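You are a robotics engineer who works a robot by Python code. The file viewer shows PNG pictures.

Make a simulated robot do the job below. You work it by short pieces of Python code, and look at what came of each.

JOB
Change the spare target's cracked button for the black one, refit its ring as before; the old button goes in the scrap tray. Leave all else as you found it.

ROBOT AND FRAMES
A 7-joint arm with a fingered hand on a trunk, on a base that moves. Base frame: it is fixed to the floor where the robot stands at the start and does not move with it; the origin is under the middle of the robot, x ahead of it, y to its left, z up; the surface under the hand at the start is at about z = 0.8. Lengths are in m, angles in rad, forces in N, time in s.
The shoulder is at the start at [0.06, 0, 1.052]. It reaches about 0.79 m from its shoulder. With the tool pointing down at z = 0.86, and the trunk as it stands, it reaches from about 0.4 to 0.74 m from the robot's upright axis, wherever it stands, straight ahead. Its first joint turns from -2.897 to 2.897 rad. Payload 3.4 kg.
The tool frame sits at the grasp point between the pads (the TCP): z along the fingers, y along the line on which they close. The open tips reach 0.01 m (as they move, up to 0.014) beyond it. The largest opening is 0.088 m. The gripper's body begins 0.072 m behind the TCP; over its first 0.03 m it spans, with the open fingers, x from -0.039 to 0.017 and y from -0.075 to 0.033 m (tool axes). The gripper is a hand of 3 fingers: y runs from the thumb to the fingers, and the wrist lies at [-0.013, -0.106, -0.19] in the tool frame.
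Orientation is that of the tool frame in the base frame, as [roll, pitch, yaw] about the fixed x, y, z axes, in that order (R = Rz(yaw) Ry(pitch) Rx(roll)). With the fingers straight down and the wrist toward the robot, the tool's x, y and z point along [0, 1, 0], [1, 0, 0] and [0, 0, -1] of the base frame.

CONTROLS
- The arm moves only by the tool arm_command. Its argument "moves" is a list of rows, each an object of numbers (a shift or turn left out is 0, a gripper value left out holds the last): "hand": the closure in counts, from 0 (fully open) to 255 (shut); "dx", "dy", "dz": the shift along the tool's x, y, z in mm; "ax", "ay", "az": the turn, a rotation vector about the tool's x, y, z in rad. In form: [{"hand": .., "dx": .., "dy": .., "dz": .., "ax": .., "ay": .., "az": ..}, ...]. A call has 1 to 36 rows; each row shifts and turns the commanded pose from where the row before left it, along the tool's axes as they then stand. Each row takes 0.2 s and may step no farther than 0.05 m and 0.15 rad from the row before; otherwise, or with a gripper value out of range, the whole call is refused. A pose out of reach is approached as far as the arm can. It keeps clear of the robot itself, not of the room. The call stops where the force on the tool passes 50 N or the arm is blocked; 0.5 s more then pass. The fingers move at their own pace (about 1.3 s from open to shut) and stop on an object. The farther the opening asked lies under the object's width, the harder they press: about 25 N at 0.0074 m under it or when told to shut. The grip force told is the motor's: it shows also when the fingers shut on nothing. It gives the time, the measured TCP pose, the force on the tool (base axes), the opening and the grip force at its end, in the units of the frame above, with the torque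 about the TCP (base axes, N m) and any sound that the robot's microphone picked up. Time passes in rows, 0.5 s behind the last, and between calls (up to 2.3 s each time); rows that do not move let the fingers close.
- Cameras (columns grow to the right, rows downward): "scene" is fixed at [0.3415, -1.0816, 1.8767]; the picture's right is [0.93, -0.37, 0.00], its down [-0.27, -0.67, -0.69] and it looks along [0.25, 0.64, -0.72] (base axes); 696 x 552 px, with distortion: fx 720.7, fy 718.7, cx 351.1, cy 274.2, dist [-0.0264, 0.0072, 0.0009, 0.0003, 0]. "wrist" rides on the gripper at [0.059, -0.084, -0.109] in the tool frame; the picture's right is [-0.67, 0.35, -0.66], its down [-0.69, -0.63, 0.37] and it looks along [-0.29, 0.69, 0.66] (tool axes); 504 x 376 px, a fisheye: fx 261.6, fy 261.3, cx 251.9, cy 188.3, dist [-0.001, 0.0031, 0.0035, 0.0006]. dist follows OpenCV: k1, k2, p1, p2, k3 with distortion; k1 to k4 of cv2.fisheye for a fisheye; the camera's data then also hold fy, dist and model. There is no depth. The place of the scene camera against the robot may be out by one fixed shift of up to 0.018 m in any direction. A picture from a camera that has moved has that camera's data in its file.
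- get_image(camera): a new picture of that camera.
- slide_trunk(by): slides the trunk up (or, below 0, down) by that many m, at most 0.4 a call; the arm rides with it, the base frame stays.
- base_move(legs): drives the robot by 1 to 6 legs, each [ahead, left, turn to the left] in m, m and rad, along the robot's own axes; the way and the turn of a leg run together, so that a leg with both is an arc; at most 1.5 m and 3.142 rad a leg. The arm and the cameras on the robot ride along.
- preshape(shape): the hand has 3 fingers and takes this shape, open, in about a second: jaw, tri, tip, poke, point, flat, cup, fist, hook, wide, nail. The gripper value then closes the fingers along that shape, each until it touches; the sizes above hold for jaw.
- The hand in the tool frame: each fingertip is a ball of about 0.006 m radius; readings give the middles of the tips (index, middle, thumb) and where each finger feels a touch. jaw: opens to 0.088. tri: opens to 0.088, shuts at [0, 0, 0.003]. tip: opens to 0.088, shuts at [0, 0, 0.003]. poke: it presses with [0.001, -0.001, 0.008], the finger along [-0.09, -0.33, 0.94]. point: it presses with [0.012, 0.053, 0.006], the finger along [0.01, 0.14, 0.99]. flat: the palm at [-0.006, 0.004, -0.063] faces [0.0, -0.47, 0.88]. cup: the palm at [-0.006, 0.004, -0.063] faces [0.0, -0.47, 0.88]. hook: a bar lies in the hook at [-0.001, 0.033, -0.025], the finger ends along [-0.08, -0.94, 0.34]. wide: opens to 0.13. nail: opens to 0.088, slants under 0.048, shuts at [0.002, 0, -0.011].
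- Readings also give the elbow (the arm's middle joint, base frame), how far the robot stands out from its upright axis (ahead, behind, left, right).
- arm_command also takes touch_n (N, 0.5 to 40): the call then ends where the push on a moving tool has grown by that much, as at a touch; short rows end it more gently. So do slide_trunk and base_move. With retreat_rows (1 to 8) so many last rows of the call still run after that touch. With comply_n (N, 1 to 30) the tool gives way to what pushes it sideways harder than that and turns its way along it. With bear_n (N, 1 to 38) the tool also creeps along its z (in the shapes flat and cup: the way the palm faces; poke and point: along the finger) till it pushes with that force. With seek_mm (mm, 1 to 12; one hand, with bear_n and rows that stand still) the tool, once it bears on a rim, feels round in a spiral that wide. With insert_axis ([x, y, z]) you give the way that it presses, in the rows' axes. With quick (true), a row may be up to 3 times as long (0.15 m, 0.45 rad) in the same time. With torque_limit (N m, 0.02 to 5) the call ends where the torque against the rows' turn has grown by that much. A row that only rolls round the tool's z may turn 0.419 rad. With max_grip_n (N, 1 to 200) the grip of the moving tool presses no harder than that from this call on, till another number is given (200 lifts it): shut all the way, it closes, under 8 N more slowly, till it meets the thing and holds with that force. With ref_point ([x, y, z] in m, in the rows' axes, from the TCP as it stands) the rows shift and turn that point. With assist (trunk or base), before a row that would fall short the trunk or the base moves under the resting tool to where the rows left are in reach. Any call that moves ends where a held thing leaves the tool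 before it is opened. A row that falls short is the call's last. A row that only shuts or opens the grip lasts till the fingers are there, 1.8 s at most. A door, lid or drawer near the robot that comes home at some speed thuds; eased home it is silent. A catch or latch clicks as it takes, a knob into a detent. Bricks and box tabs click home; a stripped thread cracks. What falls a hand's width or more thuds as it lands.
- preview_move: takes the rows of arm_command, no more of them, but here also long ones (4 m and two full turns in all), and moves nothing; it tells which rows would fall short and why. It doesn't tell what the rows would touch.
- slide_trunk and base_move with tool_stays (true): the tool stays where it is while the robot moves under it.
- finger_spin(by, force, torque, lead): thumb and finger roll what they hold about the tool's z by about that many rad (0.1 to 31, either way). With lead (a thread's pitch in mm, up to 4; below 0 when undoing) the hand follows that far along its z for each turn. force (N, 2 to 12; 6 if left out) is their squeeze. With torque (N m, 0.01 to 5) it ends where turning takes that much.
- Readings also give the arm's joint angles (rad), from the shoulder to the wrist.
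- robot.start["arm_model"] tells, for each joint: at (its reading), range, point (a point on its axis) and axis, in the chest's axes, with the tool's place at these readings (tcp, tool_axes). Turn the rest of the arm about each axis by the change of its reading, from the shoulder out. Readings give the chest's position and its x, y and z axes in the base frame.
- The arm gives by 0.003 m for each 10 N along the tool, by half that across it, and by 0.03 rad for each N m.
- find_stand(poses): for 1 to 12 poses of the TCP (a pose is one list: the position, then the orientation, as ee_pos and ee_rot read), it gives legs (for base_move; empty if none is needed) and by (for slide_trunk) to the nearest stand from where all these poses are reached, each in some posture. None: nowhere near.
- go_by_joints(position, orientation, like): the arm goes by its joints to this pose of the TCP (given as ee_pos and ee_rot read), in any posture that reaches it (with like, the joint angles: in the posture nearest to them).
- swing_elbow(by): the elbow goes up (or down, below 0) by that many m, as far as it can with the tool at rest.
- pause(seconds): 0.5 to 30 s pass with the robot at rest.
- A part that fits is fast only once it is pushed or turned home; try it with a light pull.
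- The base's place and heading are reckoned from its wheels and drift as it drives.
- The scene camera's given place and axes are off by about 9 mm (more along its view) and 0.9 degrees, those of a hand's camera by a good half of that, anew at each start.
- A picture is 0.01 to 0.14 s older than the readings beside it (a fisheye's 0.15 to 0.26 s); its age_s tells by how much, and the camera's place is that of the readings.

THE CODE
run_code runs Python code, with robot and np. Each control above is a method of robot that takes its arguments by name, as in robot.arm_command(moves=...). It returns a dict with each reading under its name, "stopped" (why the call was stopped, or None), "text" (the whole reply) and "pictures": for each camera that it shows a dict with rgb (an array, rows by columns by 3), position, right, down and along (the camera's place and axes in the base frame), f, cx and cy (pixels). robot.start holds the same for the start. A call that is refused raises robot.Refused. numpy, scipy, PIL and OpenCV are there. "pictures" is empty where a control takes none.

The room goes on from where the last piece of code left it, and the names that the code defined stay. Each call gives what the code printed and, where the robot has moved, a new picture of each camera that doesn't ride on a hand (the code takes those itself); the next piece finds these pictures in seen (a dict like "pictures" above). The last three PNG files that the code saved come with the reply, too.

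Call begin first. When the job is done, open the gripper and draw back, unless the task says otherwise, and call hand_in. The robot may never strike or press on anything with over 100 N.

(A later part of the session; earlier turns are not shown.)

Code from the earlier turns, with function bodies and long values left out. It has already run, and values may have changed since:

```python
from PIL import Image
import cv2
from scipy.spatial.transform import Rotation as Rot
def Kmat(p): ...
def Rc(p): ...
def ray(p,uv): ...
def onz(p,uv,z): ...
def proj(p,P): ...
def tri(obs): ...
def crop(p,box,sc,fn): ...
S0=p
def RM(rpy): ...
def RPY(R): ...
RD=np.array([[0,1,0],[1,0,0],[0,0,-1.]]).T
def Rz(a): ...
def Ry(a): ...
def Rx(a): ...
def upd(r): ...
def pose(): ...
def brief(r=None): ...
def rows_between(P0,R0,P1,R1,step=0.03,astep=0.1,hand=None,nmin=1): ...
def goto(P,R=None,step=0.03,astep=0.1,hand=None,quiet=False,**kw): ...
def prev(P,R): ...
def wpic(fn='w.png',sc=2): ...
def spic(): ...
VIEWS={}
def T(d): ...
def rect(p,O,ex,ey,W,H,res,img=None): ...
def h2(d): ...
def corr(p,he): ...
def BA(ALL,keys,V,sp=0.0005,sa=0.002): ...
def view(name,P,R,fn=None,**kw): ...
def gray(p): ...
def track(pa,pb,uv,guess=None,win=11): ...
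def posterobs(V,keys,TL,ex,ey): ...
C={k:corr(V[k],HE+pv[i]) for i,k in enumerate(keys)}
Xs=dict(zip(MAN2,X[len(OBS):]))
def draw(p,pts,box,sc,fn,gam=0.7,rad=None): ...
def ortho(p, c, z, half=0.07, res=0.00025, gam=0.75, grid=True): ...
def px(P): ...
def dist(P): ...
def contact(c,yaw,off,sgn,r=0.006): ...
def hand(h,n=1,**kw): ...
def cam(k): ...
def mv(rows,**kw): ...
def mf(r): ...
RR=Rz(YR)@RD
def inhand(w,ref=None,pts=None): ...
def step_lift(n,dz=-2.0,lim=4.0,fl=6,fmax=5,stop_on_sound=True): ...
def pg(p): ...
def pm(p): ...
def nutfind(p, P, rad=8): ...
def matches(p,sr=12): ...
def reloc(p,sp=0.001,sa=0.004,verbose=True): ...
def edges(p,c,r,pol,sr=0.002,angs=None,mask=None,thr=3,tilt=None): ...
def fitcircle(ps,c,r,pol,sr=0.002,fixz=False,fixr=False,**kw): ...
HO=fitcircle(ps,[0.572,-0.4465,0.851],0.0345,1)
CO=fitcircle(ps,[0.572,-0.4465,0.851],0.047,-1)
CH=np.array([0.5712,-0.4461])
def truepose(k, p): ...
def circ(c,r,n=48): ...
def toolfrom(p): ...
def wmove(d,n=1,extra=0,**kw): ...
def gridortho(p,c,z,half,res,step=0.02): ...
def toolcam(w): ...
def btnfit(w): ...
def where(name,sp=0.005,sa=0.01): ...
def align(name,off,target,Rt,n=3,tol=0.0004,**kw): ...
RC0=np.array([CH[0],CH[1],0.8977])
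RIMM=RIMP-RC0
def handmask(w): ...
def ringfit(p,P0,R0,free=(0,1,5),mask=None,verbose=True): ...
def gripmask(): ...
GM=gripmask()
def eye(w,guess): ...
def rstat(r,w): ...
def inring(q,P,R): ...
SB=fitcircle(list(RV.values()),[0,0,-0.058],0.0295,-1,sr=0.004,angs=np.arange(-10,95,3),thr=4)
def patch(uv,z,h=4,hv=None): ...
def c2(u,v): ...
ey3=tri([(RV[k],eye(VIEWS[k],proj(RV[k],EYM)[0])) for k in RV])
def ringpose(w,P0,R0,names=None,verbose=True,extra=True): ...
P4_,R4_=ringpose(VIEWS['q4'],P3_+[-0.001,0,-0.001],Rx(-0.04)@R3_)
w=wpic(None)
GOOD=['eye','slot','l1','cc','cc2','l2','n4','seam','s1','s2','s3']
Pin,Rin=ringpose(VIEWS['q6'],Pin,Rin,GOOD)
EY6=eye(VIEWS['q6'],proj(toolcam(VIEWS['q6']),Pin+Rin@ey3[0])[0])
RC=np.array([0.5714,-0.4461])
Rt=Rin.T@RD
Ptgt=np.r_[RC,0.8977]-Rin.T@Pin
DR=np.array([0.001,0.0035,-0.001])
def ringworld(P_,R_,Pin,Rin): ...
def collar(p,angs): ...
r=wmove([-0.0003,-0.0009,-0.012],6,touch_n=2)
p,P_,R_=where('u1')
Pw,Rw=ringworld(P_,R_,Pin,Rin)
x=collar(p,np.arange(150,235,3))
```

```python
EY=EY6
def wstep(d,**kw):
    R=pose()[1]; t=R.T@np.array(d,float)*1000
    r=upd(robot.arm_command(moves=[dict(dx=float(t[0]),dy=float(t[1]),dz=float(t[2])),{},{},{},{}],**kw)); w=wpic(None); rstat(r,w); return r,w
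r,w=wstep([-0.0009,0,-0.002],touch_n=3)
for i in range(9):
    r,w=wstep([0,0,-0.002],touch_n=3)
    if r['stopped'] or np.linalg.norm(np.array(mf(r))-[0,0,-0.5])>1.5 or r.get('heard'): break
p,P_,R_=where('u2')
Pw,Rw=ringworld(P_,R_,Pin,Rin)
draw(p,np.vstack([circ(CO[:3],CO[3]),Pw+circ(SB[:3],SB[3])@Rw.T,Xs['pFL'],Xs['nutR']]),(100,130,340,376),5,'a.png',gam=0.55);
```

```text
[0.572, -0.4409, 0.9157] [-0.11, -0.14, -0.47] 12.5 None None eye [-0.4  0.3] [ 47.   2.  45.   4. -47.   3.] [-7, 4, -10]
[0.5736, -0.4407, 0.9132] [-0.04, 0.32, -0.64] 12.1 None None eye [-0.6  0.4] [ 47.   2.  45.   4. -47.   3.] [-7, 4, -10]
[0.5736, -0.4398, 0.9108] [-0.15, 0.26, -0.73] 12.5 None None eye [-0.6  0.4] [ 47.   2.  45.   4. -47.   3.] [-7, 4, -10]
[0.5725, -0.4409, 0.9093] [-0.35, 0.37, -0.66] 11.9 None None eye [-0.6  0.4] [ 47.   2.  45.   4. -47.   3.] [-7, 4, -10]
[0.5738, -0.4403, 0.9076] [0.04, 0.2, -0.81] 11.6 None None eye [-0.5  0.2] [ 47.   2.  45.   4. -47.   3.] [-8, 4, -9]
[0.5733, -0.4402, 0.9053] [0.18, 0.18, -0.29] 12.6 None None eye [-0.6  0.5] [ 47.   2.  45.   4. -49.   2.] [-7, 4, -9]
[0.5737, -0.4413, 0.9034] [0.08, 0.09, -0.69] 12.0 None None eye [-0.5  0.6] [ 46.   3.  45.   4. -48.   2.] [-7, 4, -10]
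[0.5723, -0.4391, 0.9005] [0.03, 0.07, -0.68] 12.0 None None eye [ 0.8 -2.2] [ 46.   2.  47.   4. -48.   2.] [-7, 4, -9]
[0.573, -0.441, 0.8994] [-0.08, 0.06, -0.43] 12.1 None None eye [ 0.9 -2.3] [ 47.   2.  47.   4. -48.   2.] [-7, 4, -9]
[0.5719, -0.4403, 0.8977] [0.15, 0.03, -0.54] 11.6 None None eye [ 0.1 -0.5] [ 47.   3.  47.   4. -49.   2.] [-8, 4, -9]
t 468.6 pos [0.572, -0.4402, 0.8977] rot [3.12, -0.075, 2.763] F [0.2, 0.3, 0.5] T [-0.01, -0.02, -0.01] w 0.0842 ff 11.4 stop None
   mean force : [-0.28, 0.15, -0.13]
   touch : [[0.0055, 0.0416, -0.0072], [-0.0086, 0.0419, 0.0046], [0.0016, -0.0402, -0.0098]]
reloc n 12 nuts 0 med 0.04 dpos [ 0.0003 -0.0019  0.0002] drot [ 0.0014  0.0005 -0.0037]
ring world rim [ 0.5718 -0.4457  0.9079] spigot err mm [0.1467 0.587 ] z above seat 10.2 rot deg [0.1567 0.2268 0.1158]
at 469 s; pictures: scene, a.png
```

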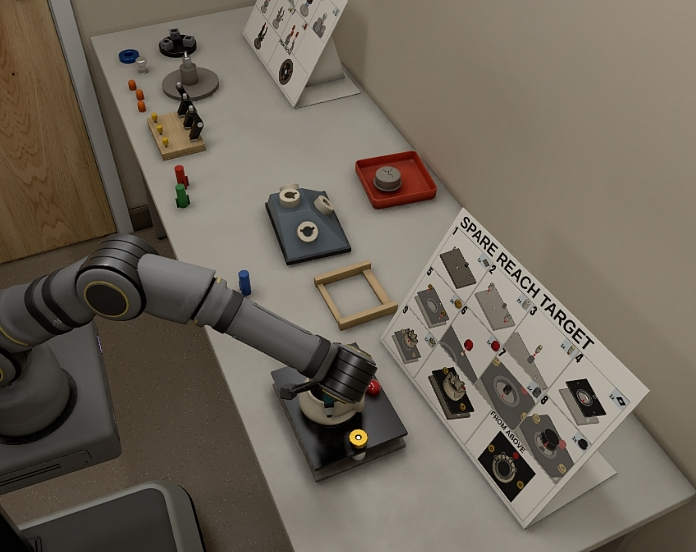

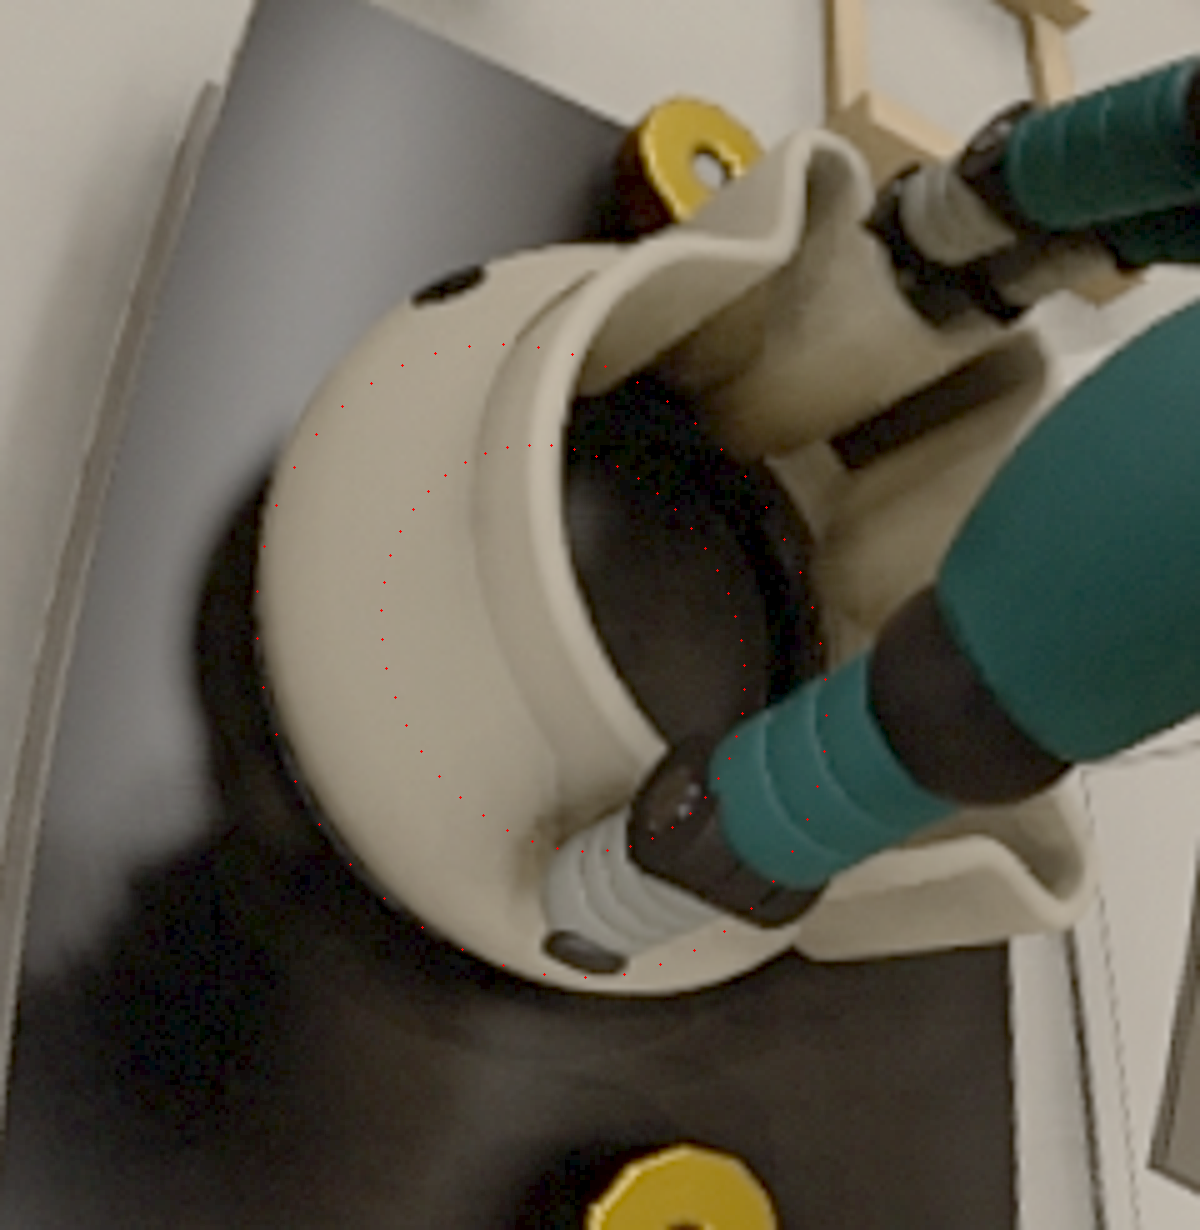

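```python
for i in range(3):
    r,w=wstep([0,0,-0.002],touch_n=3)
    if r['stopped'] or np.linalg.norm(np.array(mf(r))-[0,0,-0.5])>1.5 or r.get('heard'): break
p,P_,R_=where('u3')
NS=['eye','l1','cc','cc2','l2','n4','seam','slot']
Pi2,Ri2=ringpose(VIEWS['u3'],Pin,Rin,NS)
Pw,Rw=ringworld(P_,R_,Pi2,Ri2)
ringfit(p,Pw,np.eye(3),free=(0,1,2,5),mask=GM)
# same estimate on the original seated pictures
for k in('g1','h0'):
    q=reloc(cam(k)); Pq,Rq=toolfrom(q); M=Rq@RD.T
    a,b=ringpose(VIEWS[k],M.T@(RC0-Pq),M.T@Rz(0 if k=='g1' else 0.035),NS); ringworld(Pq,Rq,a,b); ringfit(q,RC0,np.eye(3),free=(0,1,2,5),mask=GM)
draw(p,np.vstack([Pw+RIMM@Rw.T,Xs['pFL'],Xs['nutL']]),(100,110,340,376),4,'a.png',gam=0.55);
```

```text
[0.5732, -0.4397, 0.8955] [-0.4, -0.24, -0.69] 12.5 None None eye [ 0.1 -0.8] [ 46.   3.  45.   4. -49.   2.] [-7, 4, -10]
[0.573, -0.4398, 0.895] [-0.33, -0.78, 2.2] 11.9 None None eye [ 0.2 -0.4] [ 46.   3.  45.   4. -49.   2.] [-7, 4, -10]
t 472.0 pos [0.5713, -0.4404, 0.8936] rot [3.12, -0.076, 2.762] F [-0.6, -0.3, -1.4] T [-0.01, 0.04, -0.01] w 0.0844 ff 11.8 stop None
   mean force : [-0.46, -0.72, 1.43]
   touch : [[0.0056, 0.0424, -0.0071], [-0.0089, 0.0417, 0.0037], [-0.0001, -0.042, -0.0094]]
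reloc n 11 nuts 0 med 0.04 dpos [ 0.0003 -0.0028  0.0002] drot [ 0.0017  0.0005 -0.005 ]
rim [-3.193   0.1409 10.1894] tilt deg (x,y) [1.33 3.67] yaw -67.14 spigot [ -4.4732  -3.3836 -44.6827] ncc {}
ring world rim [ 0.5714 -0.446   0.9036] spigot err mm [-0.7469  0.3378] z above seat 5.9 rot deg [0.2386 0.8004 0.8773]
ring [ 0.5716 -0.4452  0.9041] rot deg [0.    0.    1.243] score -12.81 n 1482
reloc n 11 nuts 1 med 0.02 dpos [-0.0001  0.0004  0.    ] drot [ 0.0025  0.0018 -0.    ]
rim [-6.5777  1.3676  6.5023] tilt deg (x,y) [ 0.2  -1.56] yaw -70.38 spigot [ -6.7667   2.8682 -48.4769] ncc {}
ring world rim [ 0.5715 -0.4466  0.8977] spigot err mm [-1.2095 -0.3458] z above seat -0.0 rot deg [0.2057 1.3232 0.1885]
ring [ 0.5719 -0.4457  0.8973] rot deg [ 0.      0.     -0.1716] score -13.06 n 1588
reloc n 10 nuts 0 med 0.04 dpos [ 0.0002 -0.0004  0.0002] drot [-0.0001 -0.0016 -0.0021]
rim [-0.0989 -0.1656 15.436 ] tilt deg (x,y) [ 0.23 -1.03] yaw -68.7 spigot [ -0.3177   0.82   -39.5547] ncc {}
ring world rim [ 0.571  -0.4473  0.8977] spigot err mm [-1.6536 -0.9692] z above seat 0.0 rot deg [0.2236 1.2888 2.7986]
ring [ 0.5719 -0.4453  0.8967] rot deg [0.     0.     2.4804] score -13.35 n 1330
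at 472 s; pictures: scene, a.png
```

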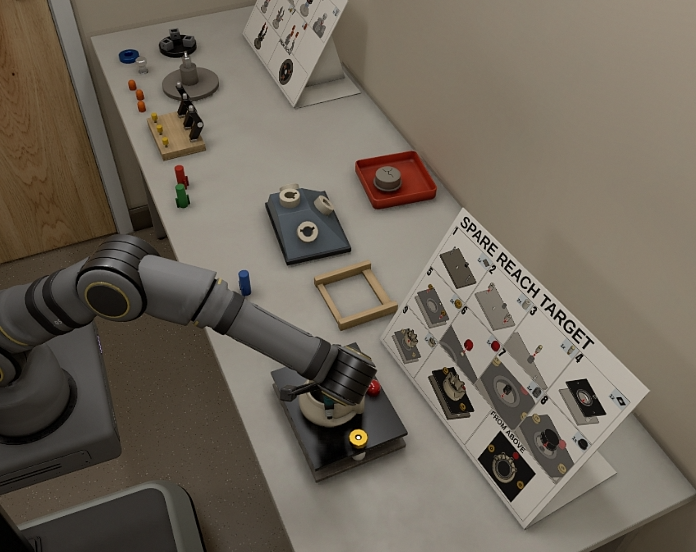

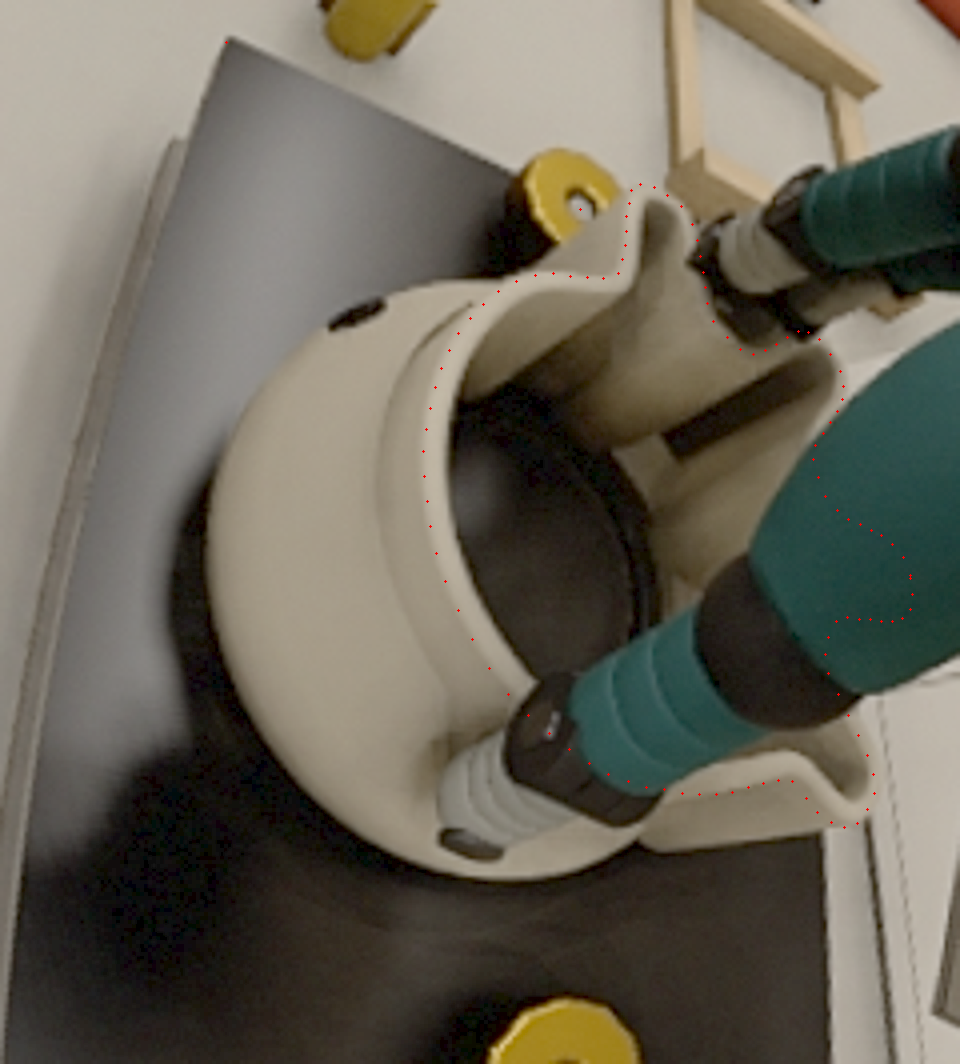

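```python
R=pose()[1]; t=R.T@np.array([-0.0005,-0.0008,0.001])*1000; rv=R.T@np.array([0,0,np.radians(-1.0)])
r=upd(robot.arm_command(moves=[dict(dx=t[0],dy=t[1],dz=t[2],ax=rv[0],ay=rv[1],az=rv[2]),{},{},{},{}])); rstat(r,wpic(None))
for i in range(7):
    r,w=wstep([0,0,-0.0012],touch_n=4)
    if r['stopped'] or np.linalg.norm(np.array(mf(r))-[0,0,-0.5])>3.5 or r.get('heard'): break
p,P_,R_=where('u4')
Pi2,Ri2=ringpose(VIEWS['u4'],Pin,Rin,NS)
Pw,Rw=ringworld(P_,R_,Pi2,Ri2)
ringfit(p,Pw,np.eye(3),free=(0,1,2,5),mask=GM)
draw(p,np.vstack([Pw+RIMM@Rw.T,Xs['pFL'],Xs['nutL']]),(100,110,340,376),4,'a.png',gam=0.55);
```

```text
[0.5713, -0.4406, 0.8941] [-0.33, 0.06, -0.73] 12.0 None None eye [-0.6  1.3] [ 47.   3.  45.   4. -49.   2.] [-6, 4, -11]
[0.5728, -0.4405, 0.8928] [0.27, 0.12, -0.5] 12.0 None None eye [-0.6  1.4] [ 47.   3.  45.   4. -49.   2.] [-7, 4, -11]
[0.5716, -0.4399, 0.8919] [0.19, 0.48, -0.36] 12.7 None None eye [-0.4  1. ] [ 47.   3.  45.   4. -49.   2.] [-7, 4, -9]
[0.5723, -0.4408, 0.8896] [-0.38, 0.3, -0.69] 11.6 None None eye [-0.7  1.5] [ 47.   3.  45.   4. -49.   2.] [-8, 4, -10]
[0.5723, -0.4407, 0.8891] [0.22, -0.09, -0.66] 11.7 None None eye [-0.7  1.5] [ 47.   3.  45.   4. -49.   2.] [-7, 4, -10]
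[0.5716, -0.4408, 0.8877] [-0.02, 0.03, -0.91] 11.7 None None eye [-0.7  1.5] [ 47.   3.  45.   4. -49.   2.] [-7, 4, -10]
[0.5714, -0.4407, 0.8862] [0.15, 0.04, -0.2] 11.8 None None eye [-0.3  0. ] [ 47.   3.  45.   4. -49.   2.] [-8, 4, -10]
[0.5718, -0.4407, 0.8861] [1.46, -1.0, 2.91] 11.9 None snap eye [ 0. -0.] [ 47.   3.  45.   4. -49.   3.] [-7, 4, -10]
t 482.5 pos [0.5718, -0.4407, 0.8861] rot [3.119, -0.075, 2.745] F [2.0, -0.7, 3.7] T [0.05, 0.03, 0.02] w 0.0844 ff 11.6 stop None
   mean force : [1.03, -0.96, 2.9]
   touch : [[0.0055, 0.0421, -0.0068], [-0.0089, 0.0415, 0.003], [0.0009, -0.0423, -0.0096]]
reloc n 13 nuts 1 med 0.04 dpos [ 0.0002 -0.0027 -0.0001] drot [ 0.0036 -0.0002 -0.0021]
rim [-3.5832  0.1739 11.0132] tilt deg (x,y) [1.66 3.23] yaw -67.86 spigot [ -5.1814  -2.9279 -43.876 ] ncc {}
ring world rim [ 0.571  -0.4469  0.8977] spigot err mm [-1.4655 -0.5822] z above seat -0.0 rot deg [ 0.214   1.1537 -0.8565]
ring [ 0.5717 -0.4455  0.8971] rot deg [ 0.      0.     -1.0002] score -11.89 n 1459
at 483 s; pictures: scene, a.png
```

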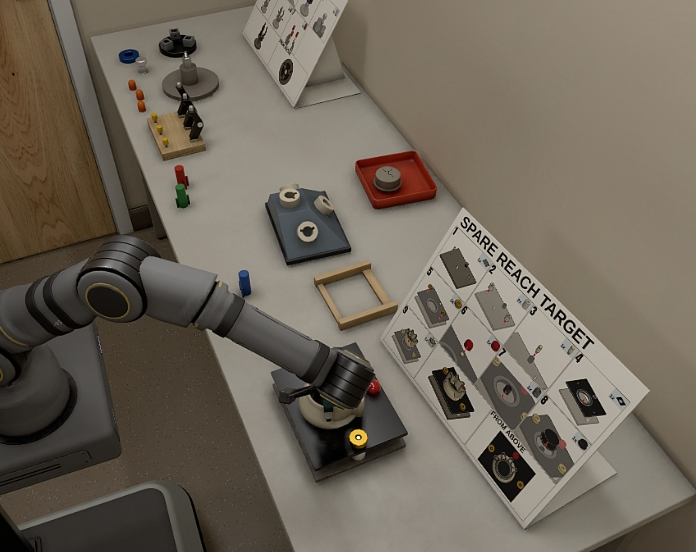

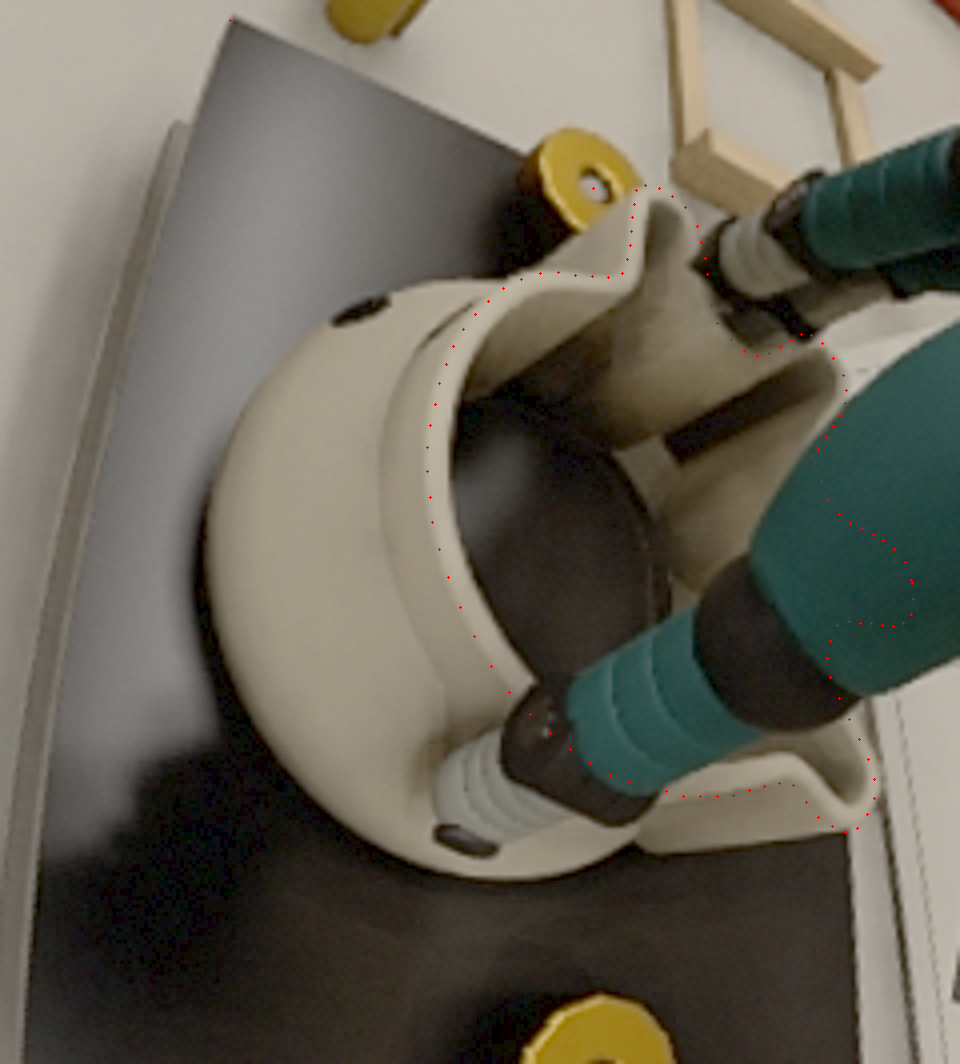

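```python
r,w=wstep([0.0003,-0.0002,-0.0012],touch_n=5)
r,w=wstep([0,0,-0.001],touch_n=5)
print('pull')
for i in range(9):
    r,w=wstep([0,0,0.001])
    if mf(r)[2]<-2.8 or r.get('heard') or r['stopped']: break
p,P_,R_=where('u5')
Pi2,Ri2=ringpose(VIEWS['u5'],Pi2,Ri2,NS)
Pw,Rw=ringworld(P_,R_,Pi2,Ri2)
```

```text
[0.5731, -0.44, 0.8872] [0.38, -1.14, 4.93] 11.8 None None eye [ 0.1 -0.3] [ 47.   3.  45.   4. -49.   2.] [-6, 4, -10]
[0.5731, -0.44, 0.887] [0.27, -1.28, 6.75] 11.9 None None eye [ 0.3 -0.5] [ 47.   3.  45.   4. -49.   2.] [-9, 4, -10]
pull
[0.5732, -0.4401, 0.8871] [0.43, -0.9, 5.54] 11.9 None None eye [ 0.2 -0.5] [ 47.   2.  45.   4. -49.   2.] [-8, 4, -10]
[0.5733, -0.4401, 0.8873] [0.44, -0.98, 3.02] 12.3 None None eye [-0.1 -0.4] [ 47.   2.  45.   4. -49.   2.] [-9, 4, -10]
[0.5732, -0.4401, 0.8876] [0.51, -0.42, 1.6] 12.1 None None eye [-0.4 -0.1] [ 47.   3.  45.   4. -49.   2.] [-7, 4, -10]
[0.573, -0.4402, 0.8879] [1.8, -0.9, -0.96] 11.9 None None eye [0.1 0.7] [ 47.   3.  45.   4. -50.   2.] [-7, 3, -9]
[0.5732, -0.4403, 0.8883] [0.79, -0.43, -3.24] 12.4 None None eye [-0.3  0.7] [ 47.   3.  45.   4. -49.   2.] [-7, 4, -9]
t 491.4 pos [0.5732, -0.4403, 0.8883] rot [3.119, -0.077, 2.746] F [1.1, -0.2, -3.5] T [0.03, 0.01, 0.0] w 0.0847 ff 12.5 stop None
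   mean force : [0.79, -0.5, -3.7]
   touch : [[0.0056, 0.0428, -0.0074], [-0.0086, 0.0421, 0.0038], [0.0005, -0.042, -0.0091]]
reloc n 13 nuts 1 med 0.03 dpos [-0.0006 -0.0031 -0.0005] drot [ 0.0026 -0.0008 -0.0017]
rim [-3.6075  0.1555 10.241 ] tilt deg (x,y) [1.83 3.35] yaw -67.98 spigot [ -5.3641  -3.0623 -44.6366] ncc {}
ring world rim [ 0.571  -0.4467  0.8977] spigot err mm [-1.491  -0.5803] z above seat 0.0 rot deg [ 0.0312  1.1695 -0.9516]
at 491 s; pictures: scene
```

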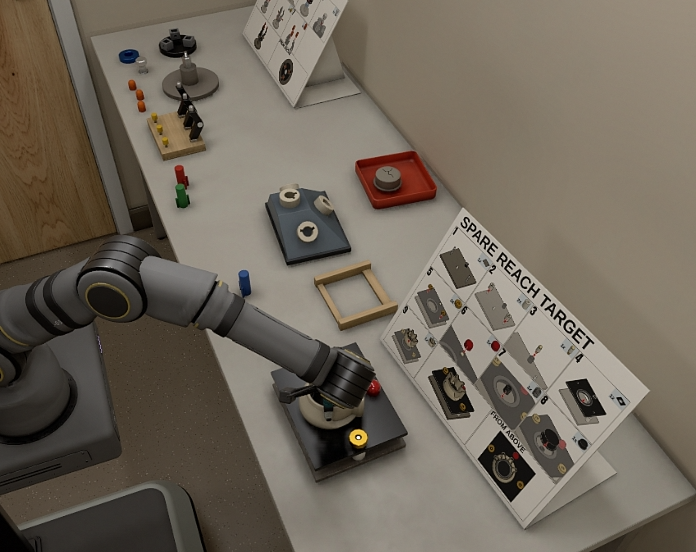

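```python
r,w=wstep([0,0,-0.0025])
r=mv([{'hand':70},{},{}]); 
r=mv([{'hand':30},{},{}]); print(r['fingertips'])
r=wmove([0,0,0.05],12,touch_n=3)
goto(pose()[0]+[0,0,0.05],RR,step=0.015)
upd(robot.preshape(shape='jaw'))
DRo=np.array([0.001,0.0035,0])
view('f4',np.array([0.61,-0.46,0.98])+DRo,Rz(0.6)@RD,None,hand=0)
view('f3',np.array([0.60,-0.52,1.0])+DRo,RD,None)
view('f6',np.array([0.56,-0.49,0.98])+DRo,Ry(-0.5)@RD,None)
RF={k:reloc(cam(k),sp=0.005,sa=0.01) for k in('f4','f3','f6')}
for k,k0 in(('f4','v4'),('f3','v3'),('f6','v6')):
    ringfit(RF[k],RC0,np.eye(3),free=(0,1,2,5)); ringfit(C[k0],RC0,np.eye(3),free=(0,1,2,5))
Image.fromarray(np.vstack([np.hstack([ortho(q,CH,0.8977,half=0.1,res=0.0004,gam=0.6,grid=False) for q in(RF['f4'],RF['f3'],RF['f6'])]),np.hstack([ortho(q,CH,0.8977,half=0.1,res=0.0004,gam=0.6,grid=False) for q in(C['v4'],C['v3'],C['v6'])])])).save('a.png')
```

```text
[0.5731, -0.4406, 0.8878] [0.94, 1.26, 1.48] 12.0 None None eye [-0.1 -0.1] [ 47.   3.  46.   4. -49.   2.] [-7, 4, -9]
t 494.1 pos [0.5713, -0.4406, 0.8859] rot [3.12, -0.077, 2.744] F [0.0, 0.1, -0.2] T [-0.01, 0.01, 0.01] w 0.095 ff 0.0 stop None
   mean force : [0.37, 0.35, 1.13]
   joints allow a turn about the tool's z of : [3.84, -0.873]
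t 495.3 pos [0.5713, -0.4406, 0.8859] rot [3.12, -0.077, 2.744] F [0.0, 0.0, 0.0] T [-0.01, -0.02, -0.04] w 0.1151 ff 0.0 stop None
   mean force : [-0.15, 0.1, 0.02]
   joints allow a turn about the tool's z of : [3.84, -0.873]
[[0.0051, 0.0629, -0.0058], [-0.0083, 0.0644, -0.005], [-0.0003, -0.0637, -0.0069]]
t 498.2 pos [0.5725, -0.4409, 0.9367] rot [3.121, -0.075, 2.747] F [0.6, -0.8, 0.3] T [-0.05, 0.0, -0.01] w 0.1151 ff 0.1 stop None
   joints allow a turn about the tool's z of : [3.84, -0.698]
t 499.5 pos [0.5712, -0.4404, 0.9878] rot [-3.137, -0.003, 2.814] F [-0.2, -0.4, 0.4] T [-0.02, 0.0, 0.0] w 0.1151 ff 0.1 stop None
   joints allow a turn about the tool's z of : [3.84, -0.698]
t 503.3 pos [0.6132, -0.4574, 0.9795] rot [3.137, 0.001, 2.174] F [-0.1, -0.2, -0.6] T [0.03, -0.02, 0.01] w 0.0859 ff 0.0 stop None
   mean force : [0.2, -0.13, -0.08]
t 506.3 pos [0.5996, -0.5155, 1.0003] rot [-3.141, 0.002, 1.567] F [-0.1, -0.1, -0.7] T [0.03, -0.02, -0.05] w 0.0859 ff 0.0 stop None
   mean force : [0.23, -0.11, 0.0]
t 509.0 pos [0.5618, -0.4884, 0.9797] rot [2.645, -0.006, 1.575] F [0.0, -0.3, 0.1] T [0.0, -0.02, 0.02] w 0.0857 ff 0.1 stop None
   mean force : [0.12, 0.19, -0.01]
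reloc n 38 nuts 2 med 0.03 dpos [-0.0002 -0.004  -0.0009] drot [ 0.0014  0.0019 -0.0036]
reloc n 58 nuts 2 med 0.04 dpos [-0.0008 -0.0043  0.0025] drot [-0.0004  0.0013 -0.0017]
reloc n 61 nuts 2 med 0.04 dpos [ 0.0007 -0.0049 -0.0003] drot [-0.0003  0.0017 -0.0032]
ring [ 0.5716 -0.4466  0.8981] rot deg [ 0.      0.     -0.7035] score -10.59 n 3869
ring [ 0.5715 -0.4464  0.898 ] rot deg [0.     0.     0.1526] score -10.86 n 3869
ring [ 0.5714 -0.4465  0.8986] rot deg [ 0.      0.     -0.7741] score -10.97 n 3869
ring [ 0.5715 -0.446   0.8981] rot deg [0.     0.     0.1004] score -10.64 n 3869
ring [ 0.5707 -0.4467  0.8984] rot deg [ 0.      0.     -0.8457] score -14.25 n 3869
ring [ 0.5706 -0.4462  0.8983] rot deg [ 0.      0.     -0.0896] score -14.87 n 3869
at 509 s; pictures: scene, a.png
```

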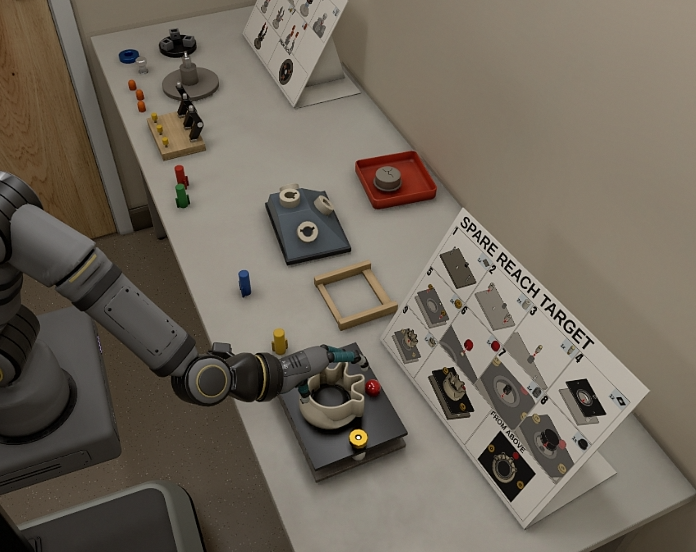

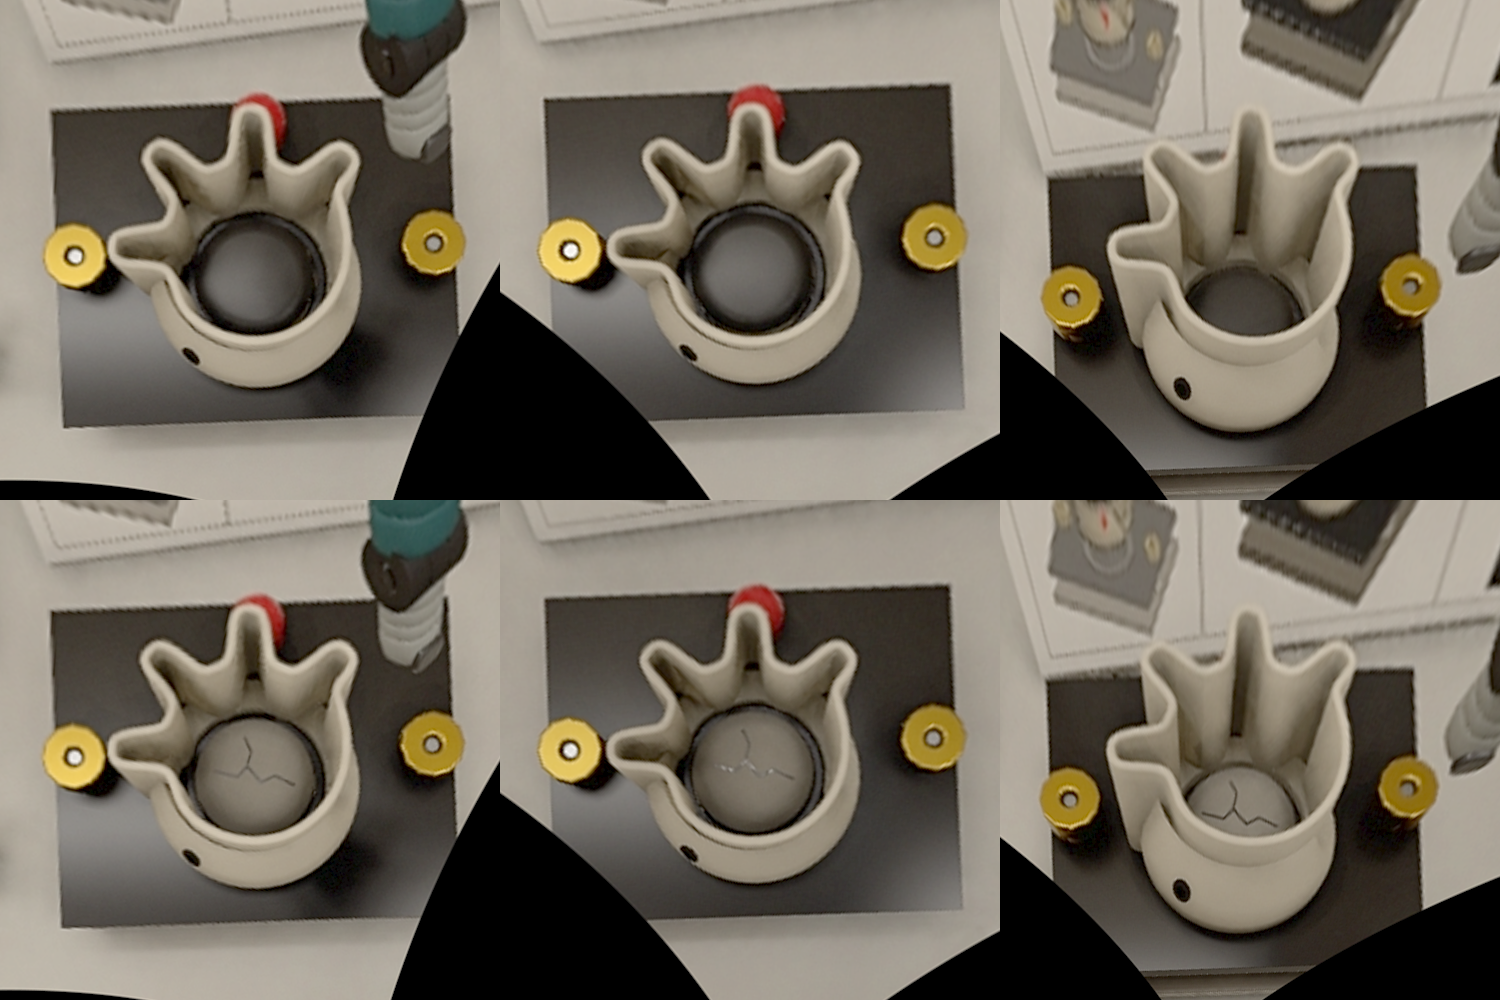

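```python
goto([0.52,-0.42,1.03],RD)
goto([0.52,-0.305,1.03],RD)
r=upd(robot.base_move(legs=[[-0.06,0.297,0]])); brief()
upd(robot.pause(seconds=2))
s=spic()
d=np.abs(cv2.GaussianBlur(s['rgb'].astype(np.float32),(0,0),1)-cv2.GaussianBlur(S0['rgb'].astype(np.float32),(0,0),1)).max(2)
Image.fromarray(np.clip(d*4,0,255).astype(np.uint8)).save('a.png')
i1=Image.fromarray(s['rgb']).crop((250,310,430,490)).resize((720,720),Image.BICUBIC); i2=Image.fromarray(s['rgb']).crop((300,100,480,280)).resize((720,720),Image.BICUBIC)
Image.fromarray(np.hstack([np.array(i1),np.array(i2)])).save('b.png')
```

```text
t 510.8 pos [0.5201, -0.4178, 1.0294] rot [3.141, 0.005, 1.569] F [-0.3, 0.5, -0.2] T [0.0, 0.01, -0.01] w 0.0857 ff 0.2 stop None
   joints allow a turn about the tool's z of : [0.175, -2.269]
t 512.1 pos [0.5182, -0.305, 1.0299] rot [3.141, 0.005, 1.568] F [0.2, -0.6, -0.8] T [-0.01, 0.03, -0.02] w 0.0857 ff 0.1 stop None
   joints allow a turn about the tool's z of : [0.0, -2.618]
t 514.4 pos [0.46, -0.0062, 1.0296] rot [3.141, 0.004, 1.571] F [-0.2, 0.4, -1.2] T [-0.01, 0.03, 0.01] w 0.0857 ff 0.1 stop None
at 516 s; pictures: scene, a.png, b.png
```

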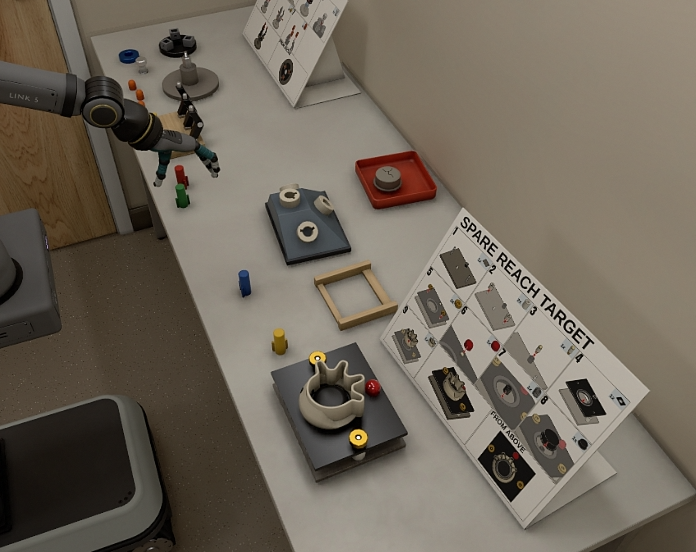

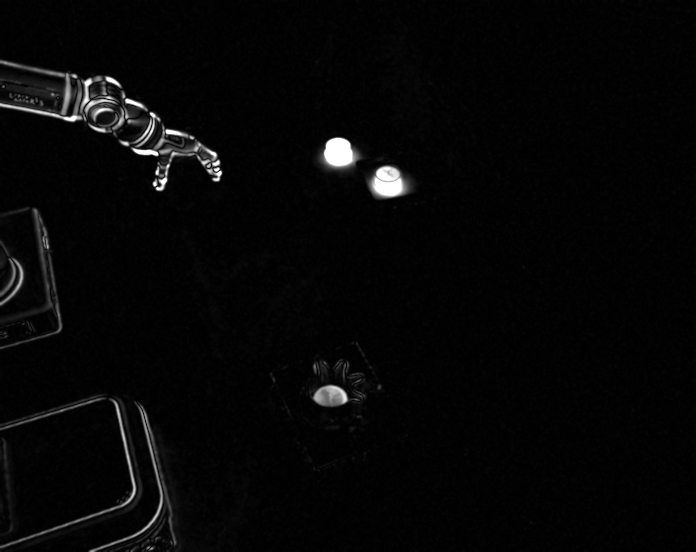

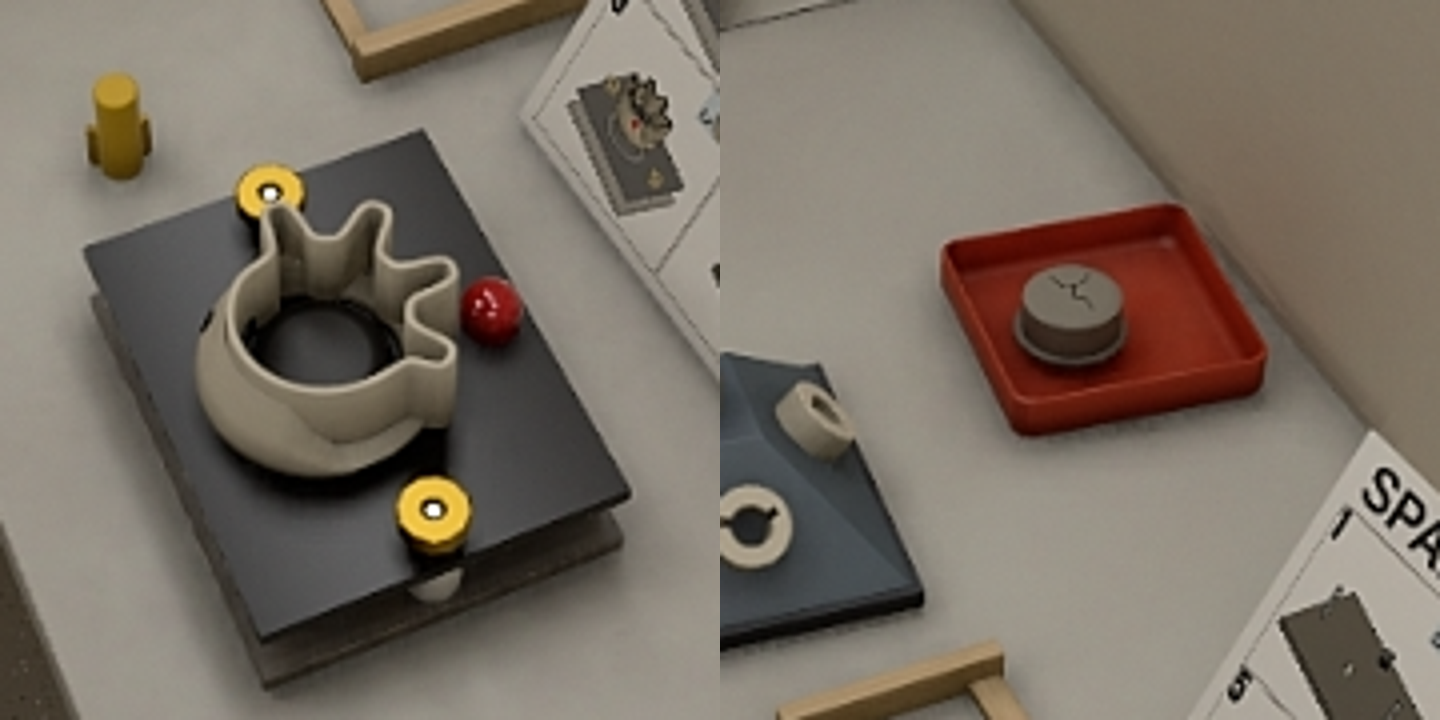

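Request:
hand_in()

```text
Handed in.
```

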